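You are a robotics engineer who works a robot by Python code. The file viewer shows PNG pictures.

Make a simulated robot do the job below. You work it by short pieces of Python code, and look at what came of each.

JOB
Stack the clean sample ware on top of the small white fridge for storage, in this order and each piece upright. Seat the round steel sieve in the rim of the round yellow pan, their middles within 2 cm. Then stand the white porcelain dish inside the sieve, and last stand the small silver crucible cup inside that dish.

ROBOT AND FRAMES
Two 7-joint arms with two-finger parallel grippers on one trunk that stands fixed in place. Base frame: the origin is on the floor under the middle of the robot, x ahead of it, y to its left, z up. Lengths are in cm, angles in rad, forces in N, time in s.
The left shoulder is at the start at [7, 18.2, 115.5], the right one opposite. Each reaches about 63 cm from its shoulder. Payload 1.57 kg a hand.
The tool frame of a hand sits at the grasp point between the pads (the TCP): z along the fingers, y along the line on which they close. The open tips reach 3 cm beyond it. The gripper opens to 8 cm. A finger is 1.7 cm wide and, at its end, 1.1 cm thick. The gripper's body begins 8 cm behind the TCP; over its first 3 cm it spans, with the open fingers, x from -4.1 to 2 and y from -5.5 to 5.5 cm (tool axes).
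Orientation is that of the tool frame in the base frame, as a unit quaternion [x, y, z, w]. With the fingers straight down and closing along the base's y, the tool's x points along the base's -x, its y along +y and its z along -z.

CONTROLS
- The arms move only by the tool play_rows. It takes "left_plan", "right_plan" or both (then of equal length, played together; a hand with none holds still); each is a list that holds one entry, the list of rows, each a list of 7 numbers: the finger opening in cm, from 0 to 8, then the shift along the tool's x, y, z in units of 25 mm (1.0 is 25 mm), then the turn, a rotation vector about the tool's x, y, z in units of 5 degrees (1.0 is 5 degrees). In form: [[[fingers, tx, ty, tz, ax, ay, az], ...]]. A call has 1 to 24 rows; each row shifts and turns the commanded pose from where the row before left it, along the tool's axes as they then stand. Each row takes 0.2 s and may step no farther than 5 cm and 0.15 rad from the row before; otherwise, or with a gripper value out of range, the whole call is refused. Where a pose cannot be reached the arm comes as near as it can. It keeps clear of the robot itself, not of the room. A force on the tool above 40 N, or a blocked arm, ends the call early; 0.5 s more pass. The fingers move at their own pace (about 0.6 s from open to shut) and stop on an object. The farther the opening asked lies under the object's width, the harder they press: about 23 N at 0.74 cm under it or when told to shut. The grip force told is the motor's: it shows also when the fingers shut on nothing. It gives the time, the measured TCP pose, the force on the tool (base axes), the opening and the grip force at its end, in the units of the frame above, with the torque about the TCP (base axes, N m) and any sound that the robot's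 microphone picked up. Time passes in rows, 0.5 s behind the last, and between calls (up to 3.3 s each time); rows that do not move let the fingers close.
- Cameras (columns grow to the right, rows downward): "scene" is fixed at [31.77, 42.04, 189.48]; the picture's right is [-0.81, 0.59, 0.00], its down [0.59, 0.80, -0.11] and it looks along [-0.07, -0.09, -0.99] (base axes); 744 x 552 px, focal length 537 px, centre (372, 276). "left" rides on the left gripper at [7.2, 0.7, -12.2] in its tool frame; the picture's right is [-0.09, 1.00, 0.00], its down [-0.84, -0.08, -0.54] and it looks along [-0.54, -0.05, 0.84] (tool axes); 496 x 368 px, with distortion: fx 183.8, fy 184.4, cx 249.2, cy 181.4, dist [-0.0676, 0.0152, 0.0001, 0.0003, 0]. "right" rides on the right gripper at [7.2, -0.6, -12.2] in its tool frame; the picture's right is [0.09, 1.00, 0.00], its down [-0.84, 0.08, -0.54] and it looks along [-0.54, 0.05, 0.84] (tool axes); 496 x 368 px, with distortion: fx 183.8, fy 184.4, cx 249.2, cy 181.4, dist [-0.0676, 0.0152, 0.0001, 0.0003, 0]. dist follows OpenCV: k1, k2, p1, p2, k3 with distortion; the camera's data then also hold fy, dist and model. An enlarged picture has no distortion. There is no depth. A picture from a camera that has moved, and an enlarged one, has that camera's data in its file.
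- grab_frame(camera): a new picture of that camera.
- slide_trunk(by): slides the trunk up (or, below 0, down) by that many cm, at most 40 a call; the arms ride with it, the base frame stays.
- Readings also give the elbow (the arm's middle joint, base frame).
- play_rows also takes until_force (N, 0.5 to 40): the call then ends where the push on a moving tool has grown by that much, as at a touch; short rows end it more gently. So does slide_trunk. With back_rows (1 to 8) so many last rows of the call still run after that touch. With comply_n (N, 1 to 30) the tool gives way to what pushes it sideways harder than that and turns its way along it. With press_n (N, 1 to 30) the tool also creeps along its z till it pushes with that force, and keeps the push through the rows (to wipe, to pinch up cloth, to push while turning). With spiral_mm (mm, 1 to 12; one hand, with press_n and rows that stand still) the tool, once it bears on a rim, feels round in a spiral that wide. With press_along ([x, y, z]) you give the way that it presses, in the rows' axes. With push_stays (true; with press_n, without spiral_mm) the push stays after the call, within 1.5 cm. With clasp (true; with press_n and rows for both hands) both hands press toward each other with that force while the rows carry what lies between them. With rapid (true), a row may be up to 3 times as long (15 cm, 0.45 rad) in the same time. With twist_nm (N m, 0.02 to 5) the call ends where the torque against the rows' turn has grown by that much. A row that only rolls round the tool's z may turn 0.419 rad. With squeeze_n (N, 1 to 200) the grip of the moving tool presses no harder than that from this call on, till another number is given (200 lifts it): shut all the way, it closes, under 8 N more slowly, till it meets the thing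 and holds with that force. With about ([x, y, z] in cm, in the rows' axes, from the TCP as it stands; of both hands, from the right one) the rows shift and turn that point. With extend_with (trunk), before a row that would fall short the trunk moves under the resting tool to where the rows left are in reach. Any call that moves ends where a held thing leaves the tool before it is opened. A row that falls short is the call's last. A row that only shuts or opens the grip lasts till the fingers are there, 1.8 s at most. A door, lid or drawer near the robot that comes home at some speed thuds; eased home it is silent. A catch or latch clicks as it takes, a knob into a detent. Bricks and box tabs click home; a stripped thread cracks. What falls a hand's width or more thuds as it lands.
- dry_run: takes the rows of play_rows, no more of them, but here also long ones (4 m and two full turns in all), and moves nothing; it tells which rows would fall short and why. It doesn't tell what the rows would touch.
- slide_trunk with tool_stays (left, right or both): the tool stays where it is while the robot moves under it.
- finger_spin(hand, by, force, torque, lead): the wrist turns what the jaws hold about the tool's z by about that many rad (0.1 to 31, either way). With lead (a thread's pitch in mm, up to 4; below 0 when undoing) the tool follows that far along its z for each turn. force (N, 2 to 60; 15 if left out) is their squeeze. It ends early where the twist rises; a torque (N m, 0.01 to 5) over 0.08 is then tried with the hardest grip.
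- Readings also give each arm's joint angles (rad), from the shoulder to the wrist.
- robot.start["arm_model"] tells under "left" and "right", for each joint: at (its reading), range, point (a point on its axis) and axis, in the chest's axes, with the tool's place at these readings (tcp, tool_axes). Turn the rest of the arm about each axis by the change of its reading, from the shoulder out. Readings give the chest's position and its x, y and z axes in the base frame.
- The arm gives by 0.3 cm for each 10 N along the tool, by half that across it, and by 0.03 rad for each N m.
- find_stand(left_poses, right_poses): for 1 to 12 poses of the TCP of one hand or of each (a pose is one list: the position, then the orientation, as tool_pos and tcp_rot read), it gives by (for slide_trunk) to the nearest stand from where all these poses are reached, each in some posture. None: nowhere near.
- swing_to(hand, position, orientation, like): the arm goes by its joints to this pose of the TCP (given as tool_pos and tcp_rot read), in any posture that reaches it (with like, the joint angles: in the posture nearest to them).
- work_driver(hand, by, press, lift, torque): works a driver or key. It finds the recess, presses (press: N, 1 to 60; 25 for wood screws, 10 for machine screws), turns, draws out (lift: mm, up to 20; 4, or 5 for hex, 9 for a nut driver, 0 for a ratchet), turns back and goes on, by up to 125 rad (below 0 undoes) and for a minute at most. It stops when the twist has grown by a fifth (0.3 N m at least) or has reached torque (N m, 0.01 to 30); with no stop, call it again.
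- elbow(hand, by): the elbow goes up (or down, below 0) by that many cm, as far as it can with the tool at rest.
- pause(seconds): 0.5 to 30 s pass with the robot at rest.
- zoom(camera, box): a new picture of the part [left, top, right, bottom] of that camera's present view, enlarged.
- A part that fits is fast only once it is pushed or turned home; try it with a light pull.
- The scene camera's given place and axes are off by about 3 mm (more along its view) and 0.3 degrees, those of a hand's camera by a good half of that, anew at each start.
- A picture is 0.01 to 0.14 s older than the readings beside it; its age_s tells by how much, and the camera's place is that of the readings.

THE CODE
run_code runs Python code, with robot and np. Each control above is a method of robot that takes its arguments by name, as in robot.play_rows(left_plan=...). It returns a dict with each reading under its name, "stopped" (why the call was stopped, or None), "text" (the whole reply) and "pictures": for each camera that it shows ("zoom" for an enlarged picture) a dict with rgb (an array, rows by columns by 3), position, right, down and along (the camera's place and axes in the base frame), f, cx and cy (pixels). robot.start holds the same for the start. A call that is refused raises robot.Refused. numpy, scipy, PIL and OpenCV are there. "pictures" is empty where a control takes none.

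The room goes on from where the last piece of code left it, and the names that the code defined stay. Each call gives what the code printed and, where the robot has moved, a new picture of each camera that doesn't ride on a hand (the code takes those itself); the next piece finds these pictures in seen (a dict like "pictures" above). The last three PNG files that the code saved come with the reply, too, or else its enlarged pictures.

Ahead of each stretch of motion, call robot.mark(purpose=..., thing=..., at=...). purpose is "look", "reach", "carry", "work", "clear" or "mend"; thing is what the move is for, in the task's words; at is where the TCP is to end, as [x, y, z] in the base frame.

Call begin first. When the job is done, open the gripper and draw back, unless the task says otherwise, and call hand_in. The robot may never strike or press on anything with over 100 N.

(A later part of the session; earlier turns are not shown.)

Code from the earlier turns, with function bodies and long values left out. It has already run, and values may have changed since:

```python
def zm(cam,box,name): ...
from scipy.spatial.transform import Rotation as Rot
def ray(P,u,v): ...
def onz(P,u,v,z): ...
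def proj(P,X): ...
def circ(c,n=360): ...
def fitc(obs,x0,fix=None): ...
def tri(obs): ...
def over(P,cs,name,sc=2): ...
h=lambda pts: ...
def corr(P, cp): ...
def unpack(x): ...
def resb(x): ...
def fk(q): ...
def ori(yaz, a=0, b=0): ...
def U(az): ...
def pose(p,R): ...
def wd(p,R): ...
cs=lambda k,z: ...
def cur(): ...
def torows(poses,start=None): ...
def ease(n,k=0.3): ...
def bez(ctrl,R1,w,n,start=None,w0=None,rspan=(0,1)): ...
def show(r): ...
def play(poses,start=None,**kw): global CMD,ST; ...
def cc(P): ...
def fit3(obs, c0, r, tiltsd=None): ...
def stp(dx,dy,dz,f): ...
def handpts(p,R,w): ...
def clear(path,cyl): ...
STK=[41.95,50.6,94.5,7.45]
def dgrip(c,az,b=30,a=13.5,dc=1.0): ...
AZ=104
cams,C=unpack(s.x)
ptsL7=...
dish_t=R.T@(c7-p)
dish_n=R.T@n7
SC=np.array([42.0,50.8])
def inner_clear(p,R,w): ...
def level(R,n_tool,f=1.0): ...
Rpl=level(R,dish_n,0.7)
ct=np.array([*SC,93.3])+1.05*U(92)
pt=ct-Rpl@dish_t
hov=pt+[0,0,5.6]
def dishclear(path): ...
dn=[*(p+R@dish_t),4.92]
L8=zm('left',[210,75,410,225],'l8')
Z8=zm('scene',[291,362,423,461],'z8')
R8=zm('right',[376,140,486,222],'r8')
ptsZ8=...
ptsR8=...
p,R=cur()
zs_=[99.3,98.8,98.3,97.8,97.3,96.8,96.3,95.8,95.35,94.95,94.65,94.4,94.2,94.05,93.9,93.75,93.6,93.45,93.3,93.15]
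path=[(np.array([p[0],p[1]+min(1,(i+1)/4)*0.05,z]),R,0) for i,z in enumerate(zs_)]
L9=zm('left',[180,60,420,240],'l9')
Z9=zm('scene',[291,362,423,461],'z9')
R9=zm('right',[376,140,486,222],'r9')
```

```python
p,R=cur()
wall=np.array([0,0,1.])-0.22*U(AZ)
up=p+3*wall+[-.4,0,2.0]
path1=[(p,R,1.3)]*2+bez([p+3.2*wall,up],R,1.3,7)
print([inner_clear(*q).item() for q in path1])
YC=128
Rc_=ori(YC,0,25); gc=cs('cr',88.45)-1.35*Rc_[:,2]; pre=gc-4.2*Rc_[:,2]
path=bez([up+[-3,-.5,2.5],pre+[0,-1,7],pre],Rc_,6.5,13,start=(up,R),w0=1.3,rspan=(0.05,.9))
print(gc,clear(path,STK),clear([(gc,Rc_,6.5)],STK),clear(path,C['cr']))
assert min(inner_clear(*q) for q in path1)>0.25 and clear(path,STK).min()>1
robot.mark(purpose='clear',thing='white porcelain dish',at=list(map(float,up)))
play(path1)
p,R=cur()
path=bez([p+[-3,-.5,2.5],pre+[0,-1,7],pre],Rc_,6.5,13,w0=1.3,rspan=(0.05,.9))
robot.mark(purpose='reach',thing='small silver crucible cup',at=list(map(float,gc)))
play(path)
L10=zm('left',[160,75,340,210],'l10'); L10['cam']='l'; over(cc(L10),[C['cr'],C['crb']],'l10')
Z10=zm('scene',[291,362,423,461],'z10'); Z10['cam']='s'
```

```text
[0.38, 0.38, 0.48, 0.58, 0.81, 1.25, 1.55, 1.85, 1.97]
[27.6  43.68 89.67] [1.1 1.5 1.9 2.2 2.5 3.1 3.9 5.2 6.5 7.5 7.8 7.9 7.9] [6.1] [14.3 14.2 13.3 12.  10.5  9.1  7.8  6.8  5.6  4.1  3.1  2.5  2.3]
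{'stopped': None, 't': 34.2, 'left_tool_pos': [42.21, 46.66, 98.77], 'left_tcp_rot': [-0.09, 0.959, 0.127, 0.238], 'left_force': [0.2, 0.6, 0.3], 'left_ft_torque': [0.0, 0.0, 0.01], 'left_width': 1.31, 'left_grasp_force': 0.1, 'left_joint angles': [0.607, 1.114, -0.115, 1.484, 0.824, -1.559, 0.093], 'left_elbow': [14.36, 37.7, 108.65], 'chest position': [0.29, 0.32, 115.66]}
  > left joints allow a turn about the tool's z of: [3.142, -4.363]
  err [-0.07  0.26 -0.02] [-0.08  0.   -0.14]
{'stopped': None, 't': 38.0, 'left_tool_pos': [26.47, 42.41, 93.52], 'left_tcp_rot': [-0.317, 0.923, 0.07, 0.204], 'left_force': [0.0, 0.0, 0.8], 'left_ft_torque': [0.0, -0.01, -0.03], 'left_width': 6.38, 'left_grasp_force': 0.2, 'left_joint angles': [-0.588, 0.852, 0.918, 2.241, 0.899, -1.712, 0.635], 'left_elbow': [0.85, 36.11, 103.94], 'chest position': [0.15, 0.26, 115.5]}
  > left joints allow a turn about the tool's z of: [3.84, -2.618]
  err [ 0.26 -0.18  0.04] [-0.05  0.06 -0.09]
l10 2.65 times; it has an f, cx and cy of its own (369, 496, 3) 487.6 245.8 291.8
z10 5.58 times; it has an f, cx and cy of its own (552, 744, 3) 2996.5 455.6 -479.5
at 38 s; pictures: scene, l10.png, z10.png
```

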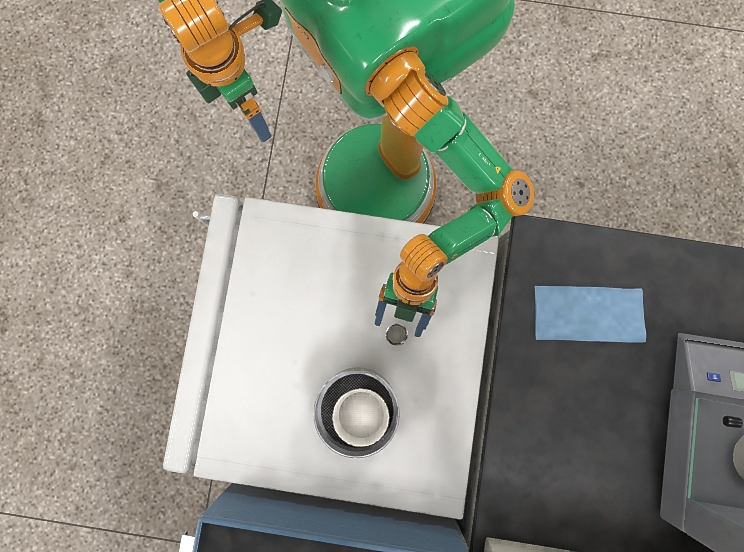

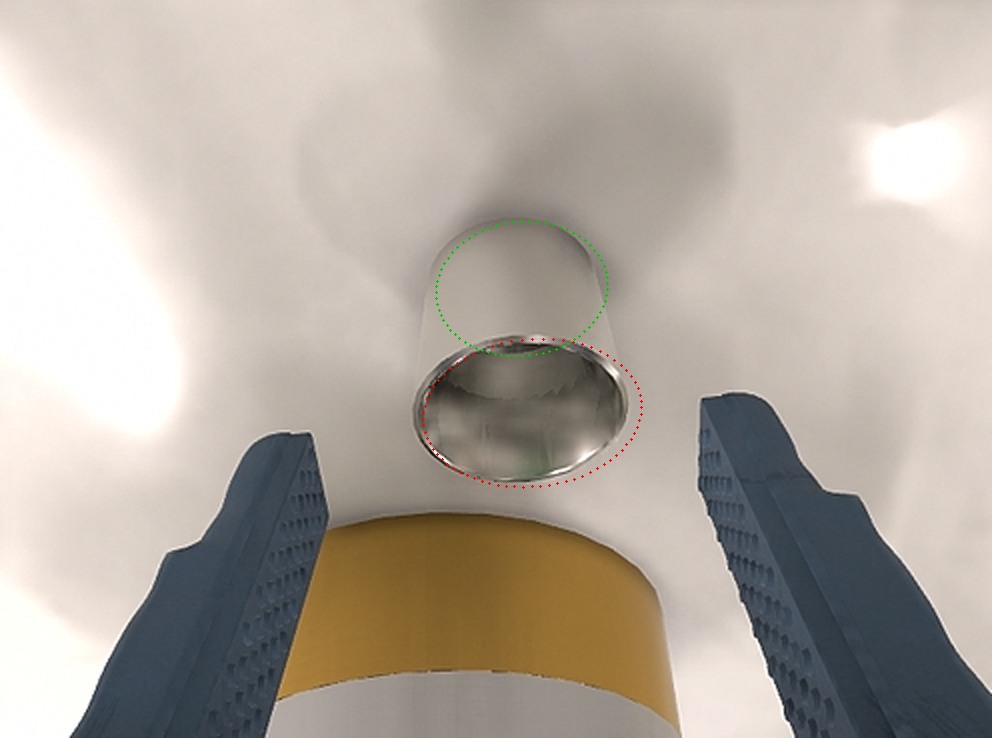

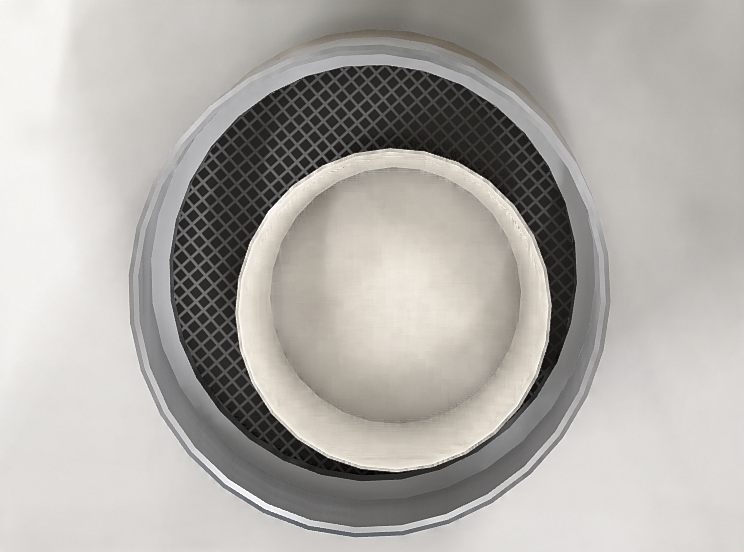

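```python
ptsL10=h([(413,418),(425,382),(460,351),(520,335),(575,342),(612,367),(630,405),(618,442),(580,471),(520,482),(465,473),(428,450)])
crC=fitc([(cc(L10),ptsL10)],C['cr'],fix={3:2.08})[0]; crC2=fitc([(cc(L10),ptsL10)],C['cr'],fix={2:88.8})[0]; print(crC,crC2)
ptsZ10=[(236,312),(248,248),(283,195),(332,161),(390,148),(452,158),(503,193),(540,248),(551,310),(540,372),(507,423),(457,459),(395,472),(335,462),(283,427),(248,375)]
dsN=fitc([(cc(Z10),ptsZ10)],dn,fix={2:93.25})[0]; print('dish',dsN)
cm=(crC+crC2)/2; assert np.linalg.norm(cm[:3]-C['cr'][:3])<.6
gc=np.array([cm[0],cm[1],cm[2]-.4])-1.35*Rc_[:,2]
robot.mark(purpose='reach',thing='small silver crucible cup',at=list(map(float,gc)))
play(bez([gc],Rc_,5.8,6,w0=6.4)+[(gc,Rc_,0)]*2,squeeze_n=12)
L11=zm('left',[160,75,340,210],'l11'); L11['cam']='l'; over(cc(L11),[cm,[*cm[:2],cm[2]-3.5,1.8]],'l11')
G11=cur()
```

```text
[28.19 43.92 88.71  2.08] [28.11 43.86 88.8   2.06]
dish [41.85 51.84 93.25  4.97]
{'stopped': None, 't': 40.9, 'left_tool_pos': [27.4, 43.62, 89.66], 'left_tcp_rot': [-0.321, 0.921, 0.073, 0.208], 'left_force': [0.1, 0.2, 0.0], 'left_ft_torque': [-0.03, 0.03, -0.02], 'left_width': 3.99, 'left_grasp_force': 10.9, 'left_joint angles': [-0.574, 0.822, 0.77, 2.114, 0.789, -1.541, 0.6], 'left_elbow': [0.97, 35.01, 103.02], 'chest position': [0.14, 0.26, 115.5]}
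  > left joints allow a turn about the tool's z of: [3.84, -6.283]
  err [-0.3   0.08  0.08] [ 0.33 -0.34  0.44]
l11 2.65 times; it has an f, cx and cy of its own (369, 496, 3) 487.6 245.8 291.8
at 41 s; pictures: scene, l11.png
```

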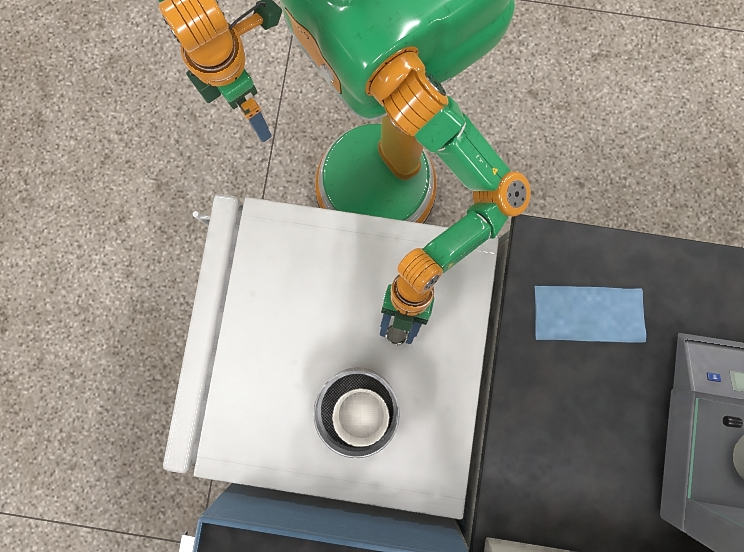

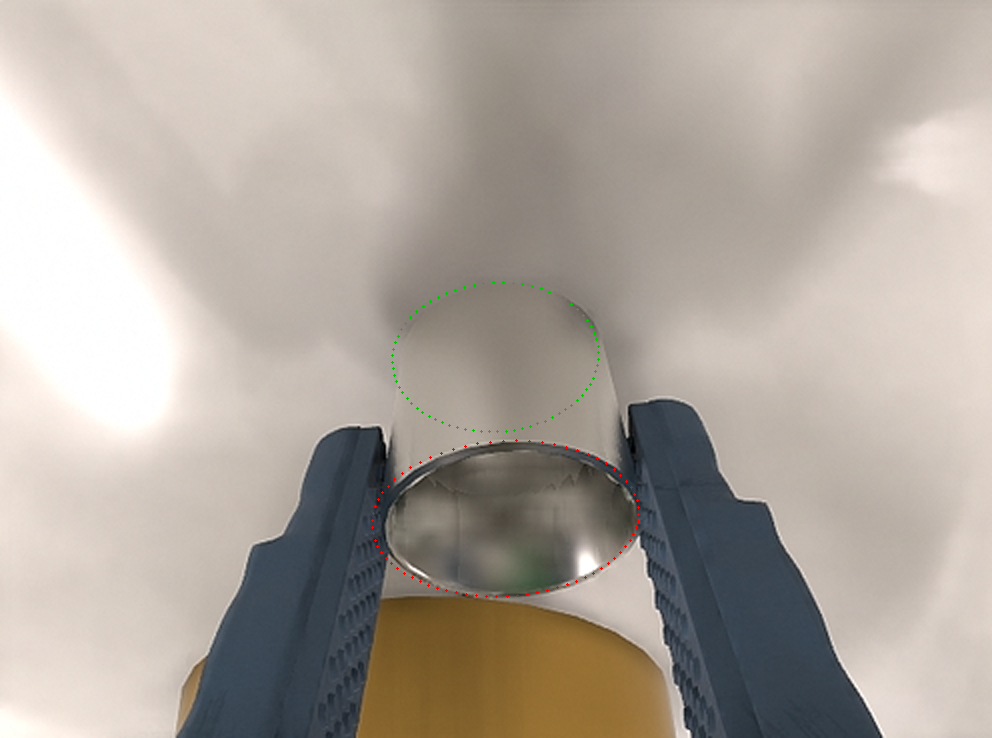

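```python
p,R=cur()
ct_=R.T@(cm[:3]-p); ct_[1]=0
pt=np.array([41.92,51.78,90.15+3.45])-R@ct_; hov=pt+[0,0,4.3]
path=bez([p+[0,0,14.5],hov+[-1.5,-1,7],hov],R,0,17)
def crclear(path):
    out=[]
    for q,Rq,_ in path:
        c=q+Rq@ct_; X=np.r_[circ([*c,2.1],24),circ([c[0],c[1],c[2]-3.5,1.8],24)]
        r=np.hypot(X[:,0]-SC[0],X[:,1]-SC[1]); dz=np.maximum(X[:,2]-94.5,0)
        out.append(np.min(np.hypot(np.maximum(np.abs(r-7.3)-.2,0),dz)))
    return np.round(out,1)
print(pt,crclear(path),[inner_clear(q[0],q[1],4).item() for q in path],[wd(q[0],q[1])[0].item() for q in path])
assert crclear(path).min()>1.3
robot.mark(purpose='carry',thing='small silver crucible cup',at=list(map(float,pt)))
play(path)
p,R=cur(); cn=[*(p+R@ct_),2.07]
L12=zm('left',[130,45,370,225],'l12'); L12['cam']='l'; over(cc(L12),[cn,[*cn[:2],cn[2]-3.5,1.8],dsN,[*cn[:2],90.15,1.8]],'l12')
Z12=zm('scene',[291,362,423,461],'z12'); Z12['cam']='s'
```

```text
[41.33 51.31 94.5 ] [5.9 5.9 5.9 5.7 5.2 4.7 3.5 2.6 2.8 3.6 3.9 4.1 4.5 4.6 4.5 4.3 4.3] [6.38, 6.36, 6.29, 6.09, 5.64, 4.85, 4.25, 4.3, 4.65, 5.0, 5.29, 5.23, 4.89, 4.32, 3.81, 3.53, 3.45] [24.77, 24.61, 24.44, 24.36, 24.56, 25.24, 26.37, 27.9, 29.73, 31.74, 33.79, 35.75, 37.24, 38.12, 38.55, 38.72, 38.76]
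{'stopped': None, 't': 45.6, 'left_tool_pos': [41.28, 51.2, 98.48], 'left_tcp_rot': [-0.321, 0.922, 0.071, 0.206], 'left_force': [-0.5, 0.0, 0.4], 'left_ft_torque': [-0.01, 0.01, -0.03], 'left_width': 3.99, 'left_grasp_force': 10.9, 'left_joint angles': [-0.864, 1.965, 0.557, 1.068, 1.765, -0.997, 0.469], 'left_elbow': [15.51, 37.87, 120.14], 'chest position': [0.35, 0.32, 115.53]}
  > left joints allow a turn about the tool's z of: [3.491, -2.618]
  err [-0.05 -0.11 -0.32] [-0.29  0.16 -0.07]
l12 1.95 times; it has an f, cx and cy of its own (369, 496, 3) 358.7 246.5 281.1
z12 5.58 times; it has an f, cx and cy of its own (552, 744, 3) 2996.5 455.6 -479.5
at 46 s; pictures: scene, l12.png, z12.png
```

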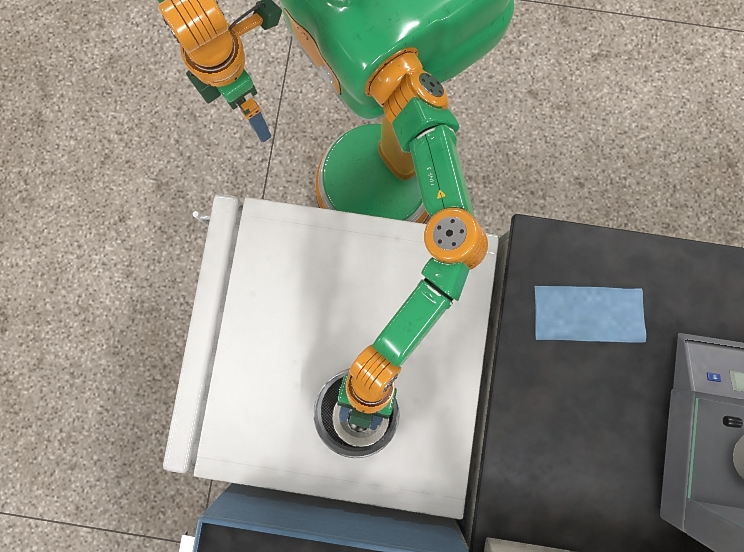

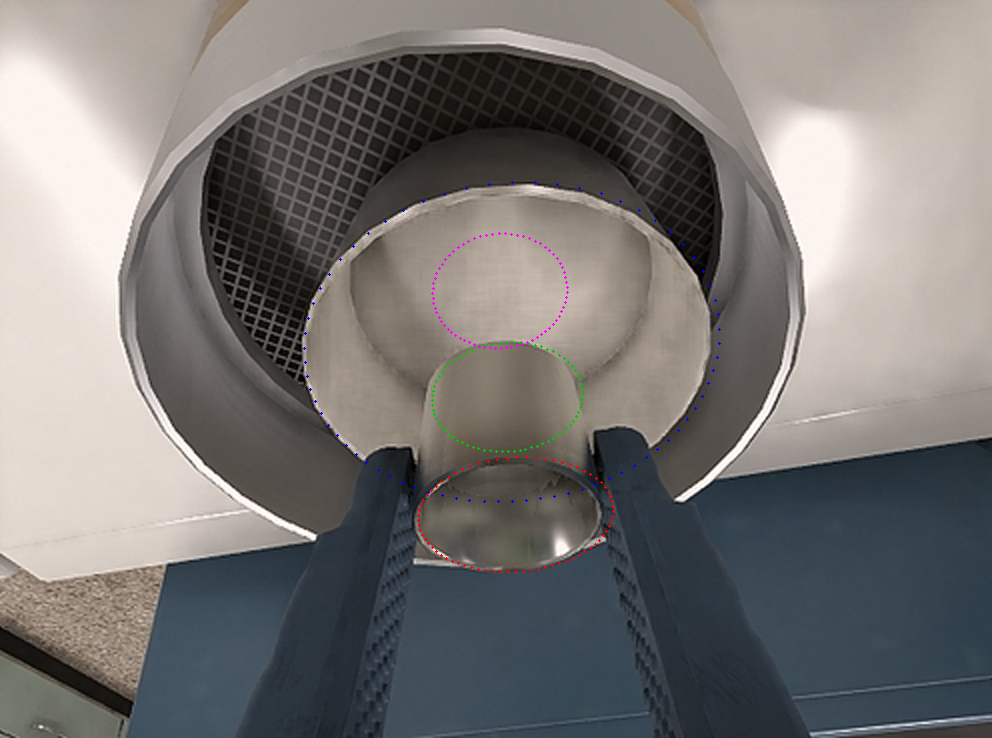

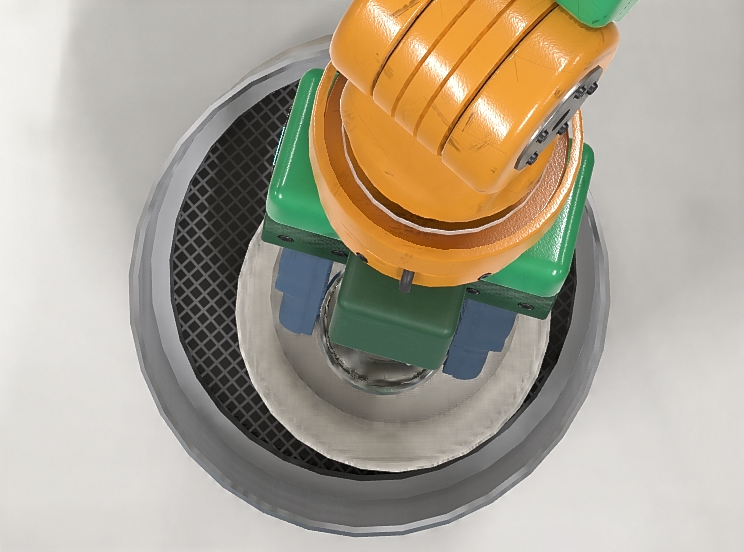

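```python
p,R=cur()
zs_=[98.2,97.7,97.2,96.7,96.2,95.75,95.35,95.05,94.85,94.7,94.55,94.4,94.25,94.1,93.95,93.8,93.65]
path=[(np.array([p[0],p[1],z]),R,0) for z in zs_]
robot.mark(purpose='carry',thing='small silver crucible cup',at=[float(p[0]),float(p[1]),94.45])
play(path,until_force=3)
L13=zm('left',[130,65,370,245],'l13'); L13['cam']='l'; over(L13,[],'l13')
```

```text
{'stopped': "stopped in row 14 (left hand): the force on the tool changed by as much as was asked; the commanded pose now lies on the row's line, as far along as the tool got", 't': 48.9, 'left_tool_pos': [41.52, 51.2, 94.53], 'left_tcp_rot': [-0.321, 0.922, 0.071, 0.206], 'left_force': [0.0, -0.1, 0.3], 'left_ft_torque': [0.03, 0.0, -0.01], 'left_width': 3.99, 'left_grasp_force': 10.1, 'left_joint angles': [-1.018, 1.972, 0.557, 1.056, 1.803, -0.855, 0.483], 'left_elbow': [16.06, 37.95, 119.0], 'chest position': [0.35, 0.32, 115.53]}
  > left joints allow a turn about the tool's z of: [3.491, -2.618]
  > stopped in row 14 (left hand): the force on the tool changed by as much as was asked; the commanded pose now lies on the row's line, as far along as the tool got
  err [0.24 0.   0.88] [0. 0. 0.]
l13 1.97 times; it has an f, cx and cy of its own (369, 496, 3) 361.2 246.5 239.7
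at 49 s; pictures: scene, l13.png
```

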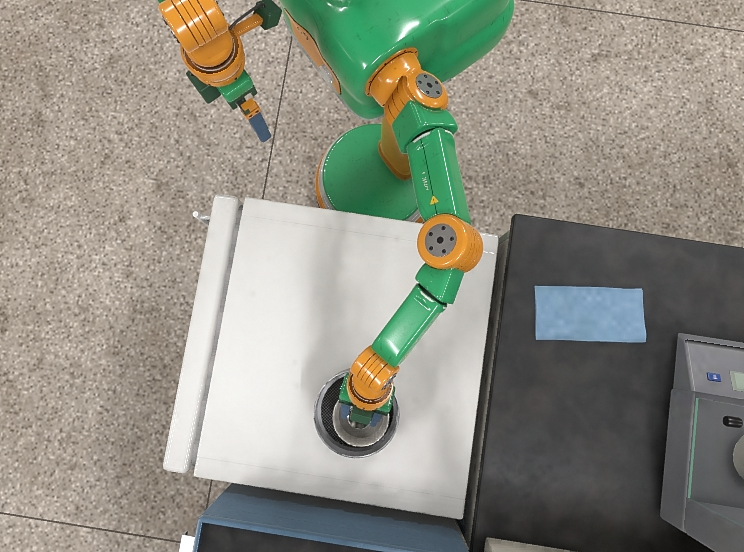

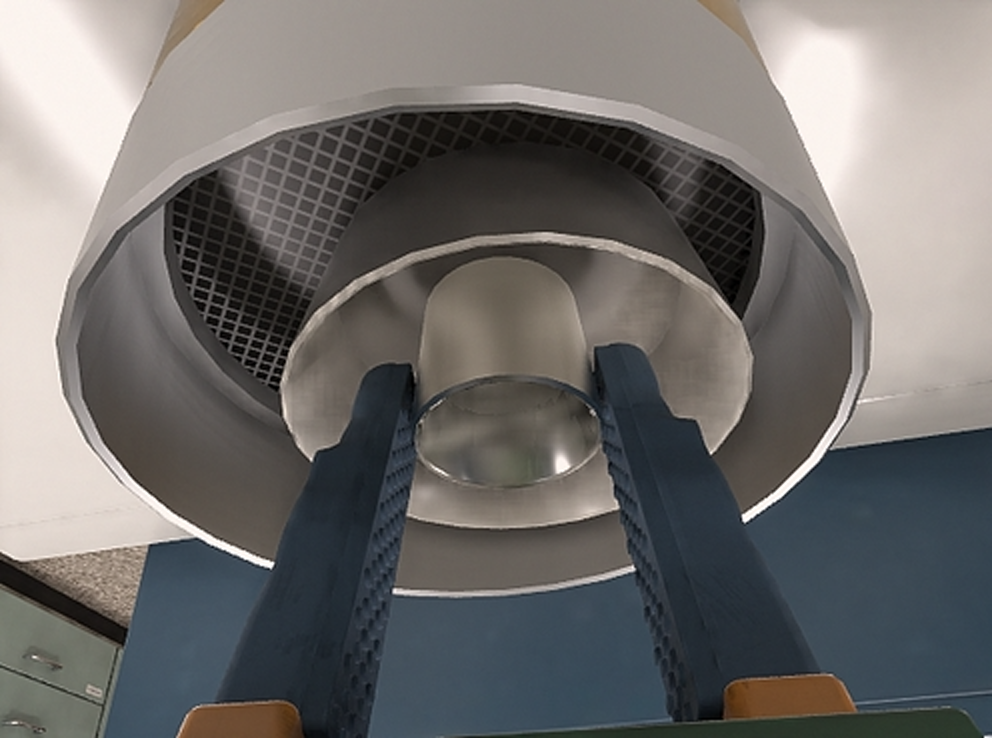

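```python
p,R=cur()
end=p+[-10,-9,13]
pp=bez([p+[-1.2,-1,8],end],R,5.0,12)
path=[(p,R,5.0)]*3+[(q,Rq,5.0 if q[2]<100 else 8.0) for q,Rq,_ in pp]
robot.mark(purpose='clear',thing='small silver crucible cup',at=list(map(float,end)))
play(path)
L14=zm('left',[160,50,360,200],'l14'); L14['cam']='l'; over(L14,[],'l14')
Z14=zm('scene',[291,362,423,461],'z14'); Z14['cam']='s'
R14=zm('right',[370,135,480,217],'r14'); R14['cam']='r'; over(cc(R14),[C['pnb']],'r14')
```

```text
{'stopped': None, 't': 52.8, 'left_tool_pos': [31.49, 42.24, 107.55], 'left_tcp_rot': [-0.32, 0.922, 0.071, 0.207], 'left_force': [0.2, 0.3, 0.6], 'left_ft_torque': [0.01, -0.01, 0.0], 'left_width': 7.98, 'left_grasp_force': 0.1, 'left_joint angles': [0.157, 1.396, 0.546, 1.944, 1.246, -2.016, 0.805], 'left_elbow': [9.47, 39.91, 113.36], 'chest position': [0.13, 0.25, 115.59]}
  > left joints allow a turn about the tool's z of: [3.84, -2.094]
  err [-0.03  0.04  0.02] [ 0.06 -0.1  -0.11]
l14 2.35 times; it has an f, cx and cy of its own (369, 496, 3) 431.9 220.7 324.1
z14 5.58 times; it has an f, cx and cy of its own (552, 744, 3) 2996.5 455.6 -479.5
r14 3.98 times; it has an f, cx and cy of its own (369, 496, 3) 731.3 -494.0 207.5
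at 53 s; pictures: scene, l14.png, z14.png, r14.png
```

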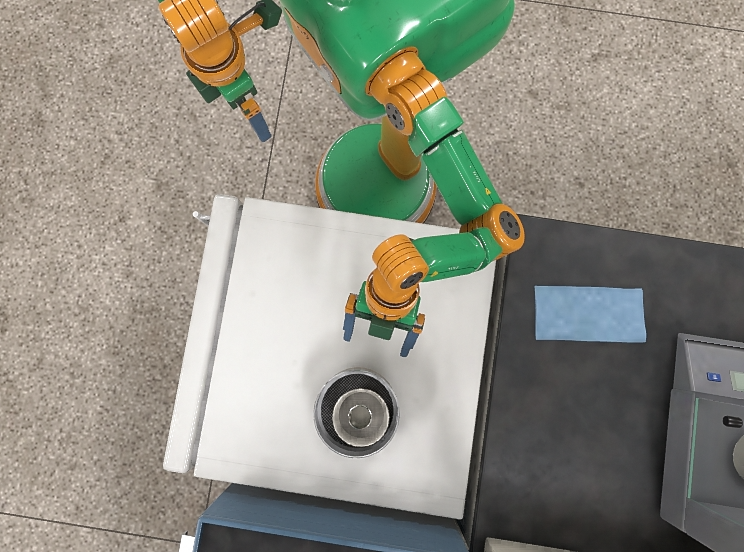

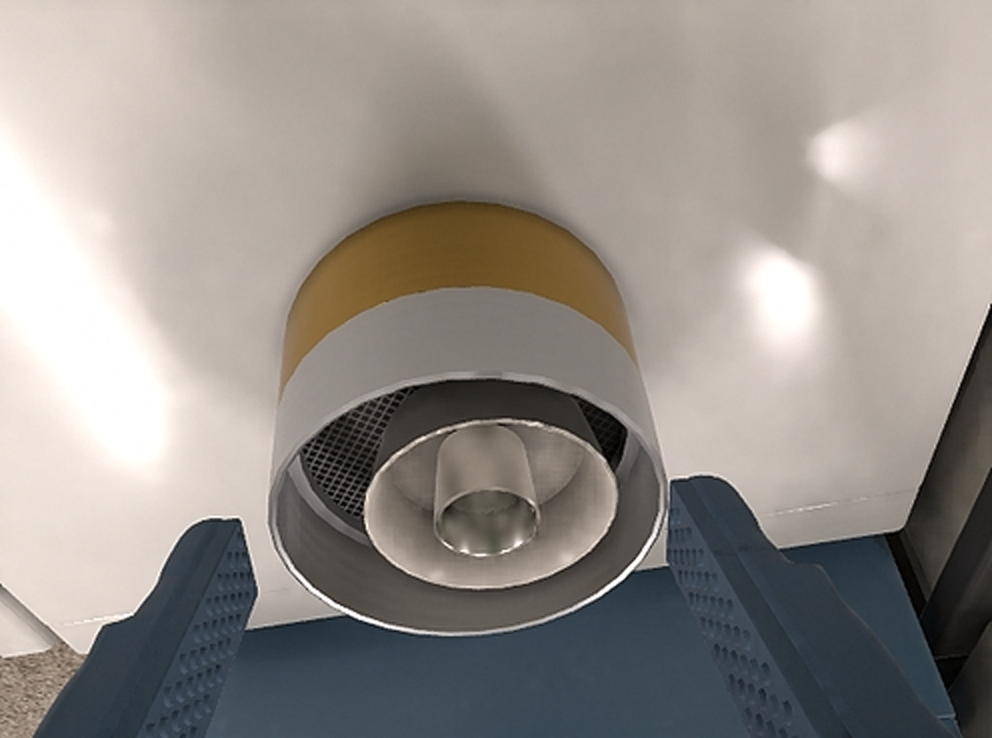

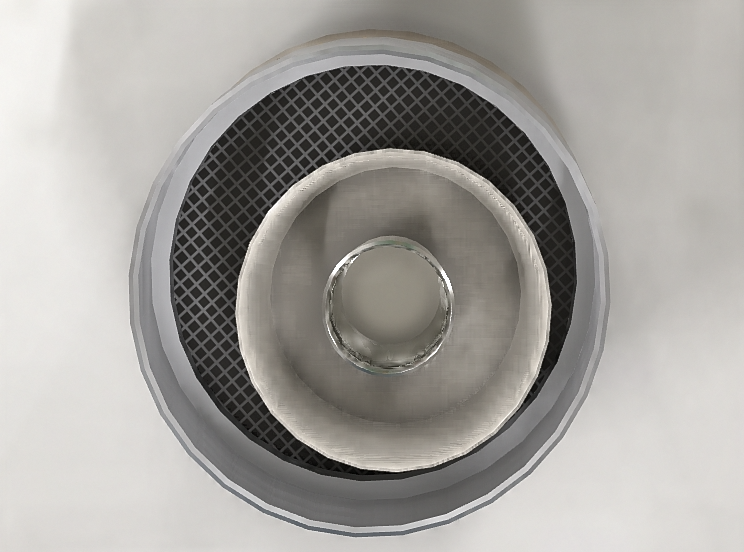

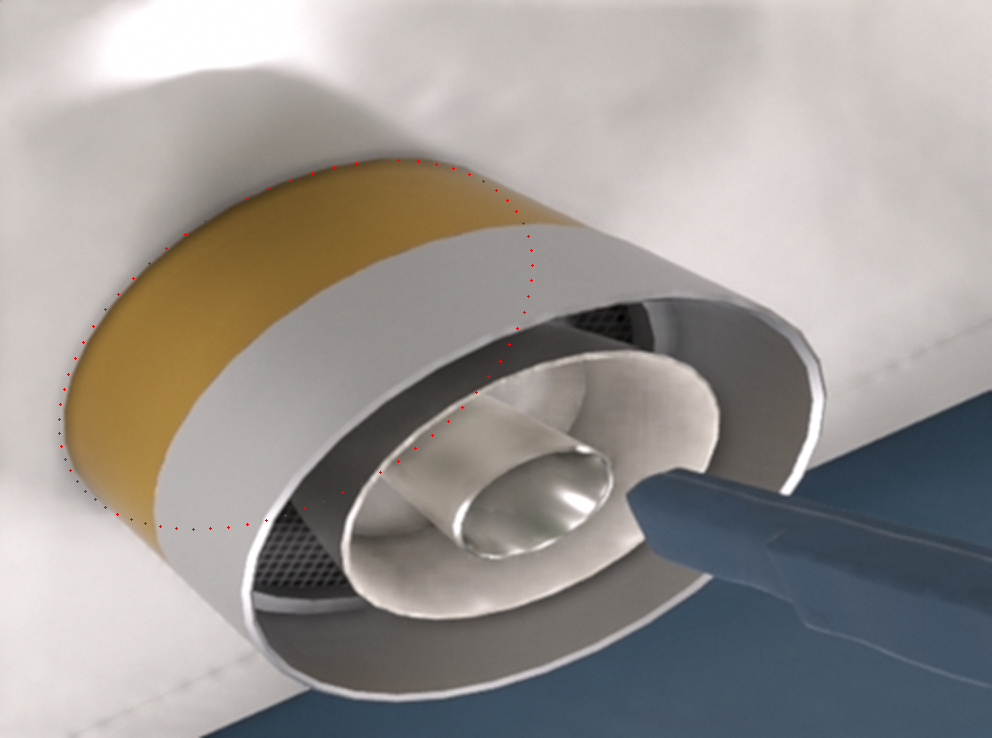

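```python
a=fitc([(cc(L14),h([(268,515),(280,470),(320,420),(390,385),(480,371),(560,382),(630,420),(665,475),(660,530),(615,585),(540,625),(465,637),(390,628),(315,595),(278,555)]))],STK,fix={3:7.44})[0]
b=fitc([(cc(L14),h([(295,298),(325,256),(380,219),(435,202),(500,202),(560,225),(600,258),(620,295)]))],C['pnb'],fix={2:85.3,3:7.41})[0]
print(a,b,np.linalg.norm(a[:2]-b[:2]))
```

```text
[42.12 50.78 94.4   7.44] [42.09 50.78 85.3   7.41] 0.024442072128109258
at 53 s; pictures: none, as the robot has not moved
```

Request:
hand_in()

```text
Handed in.
```

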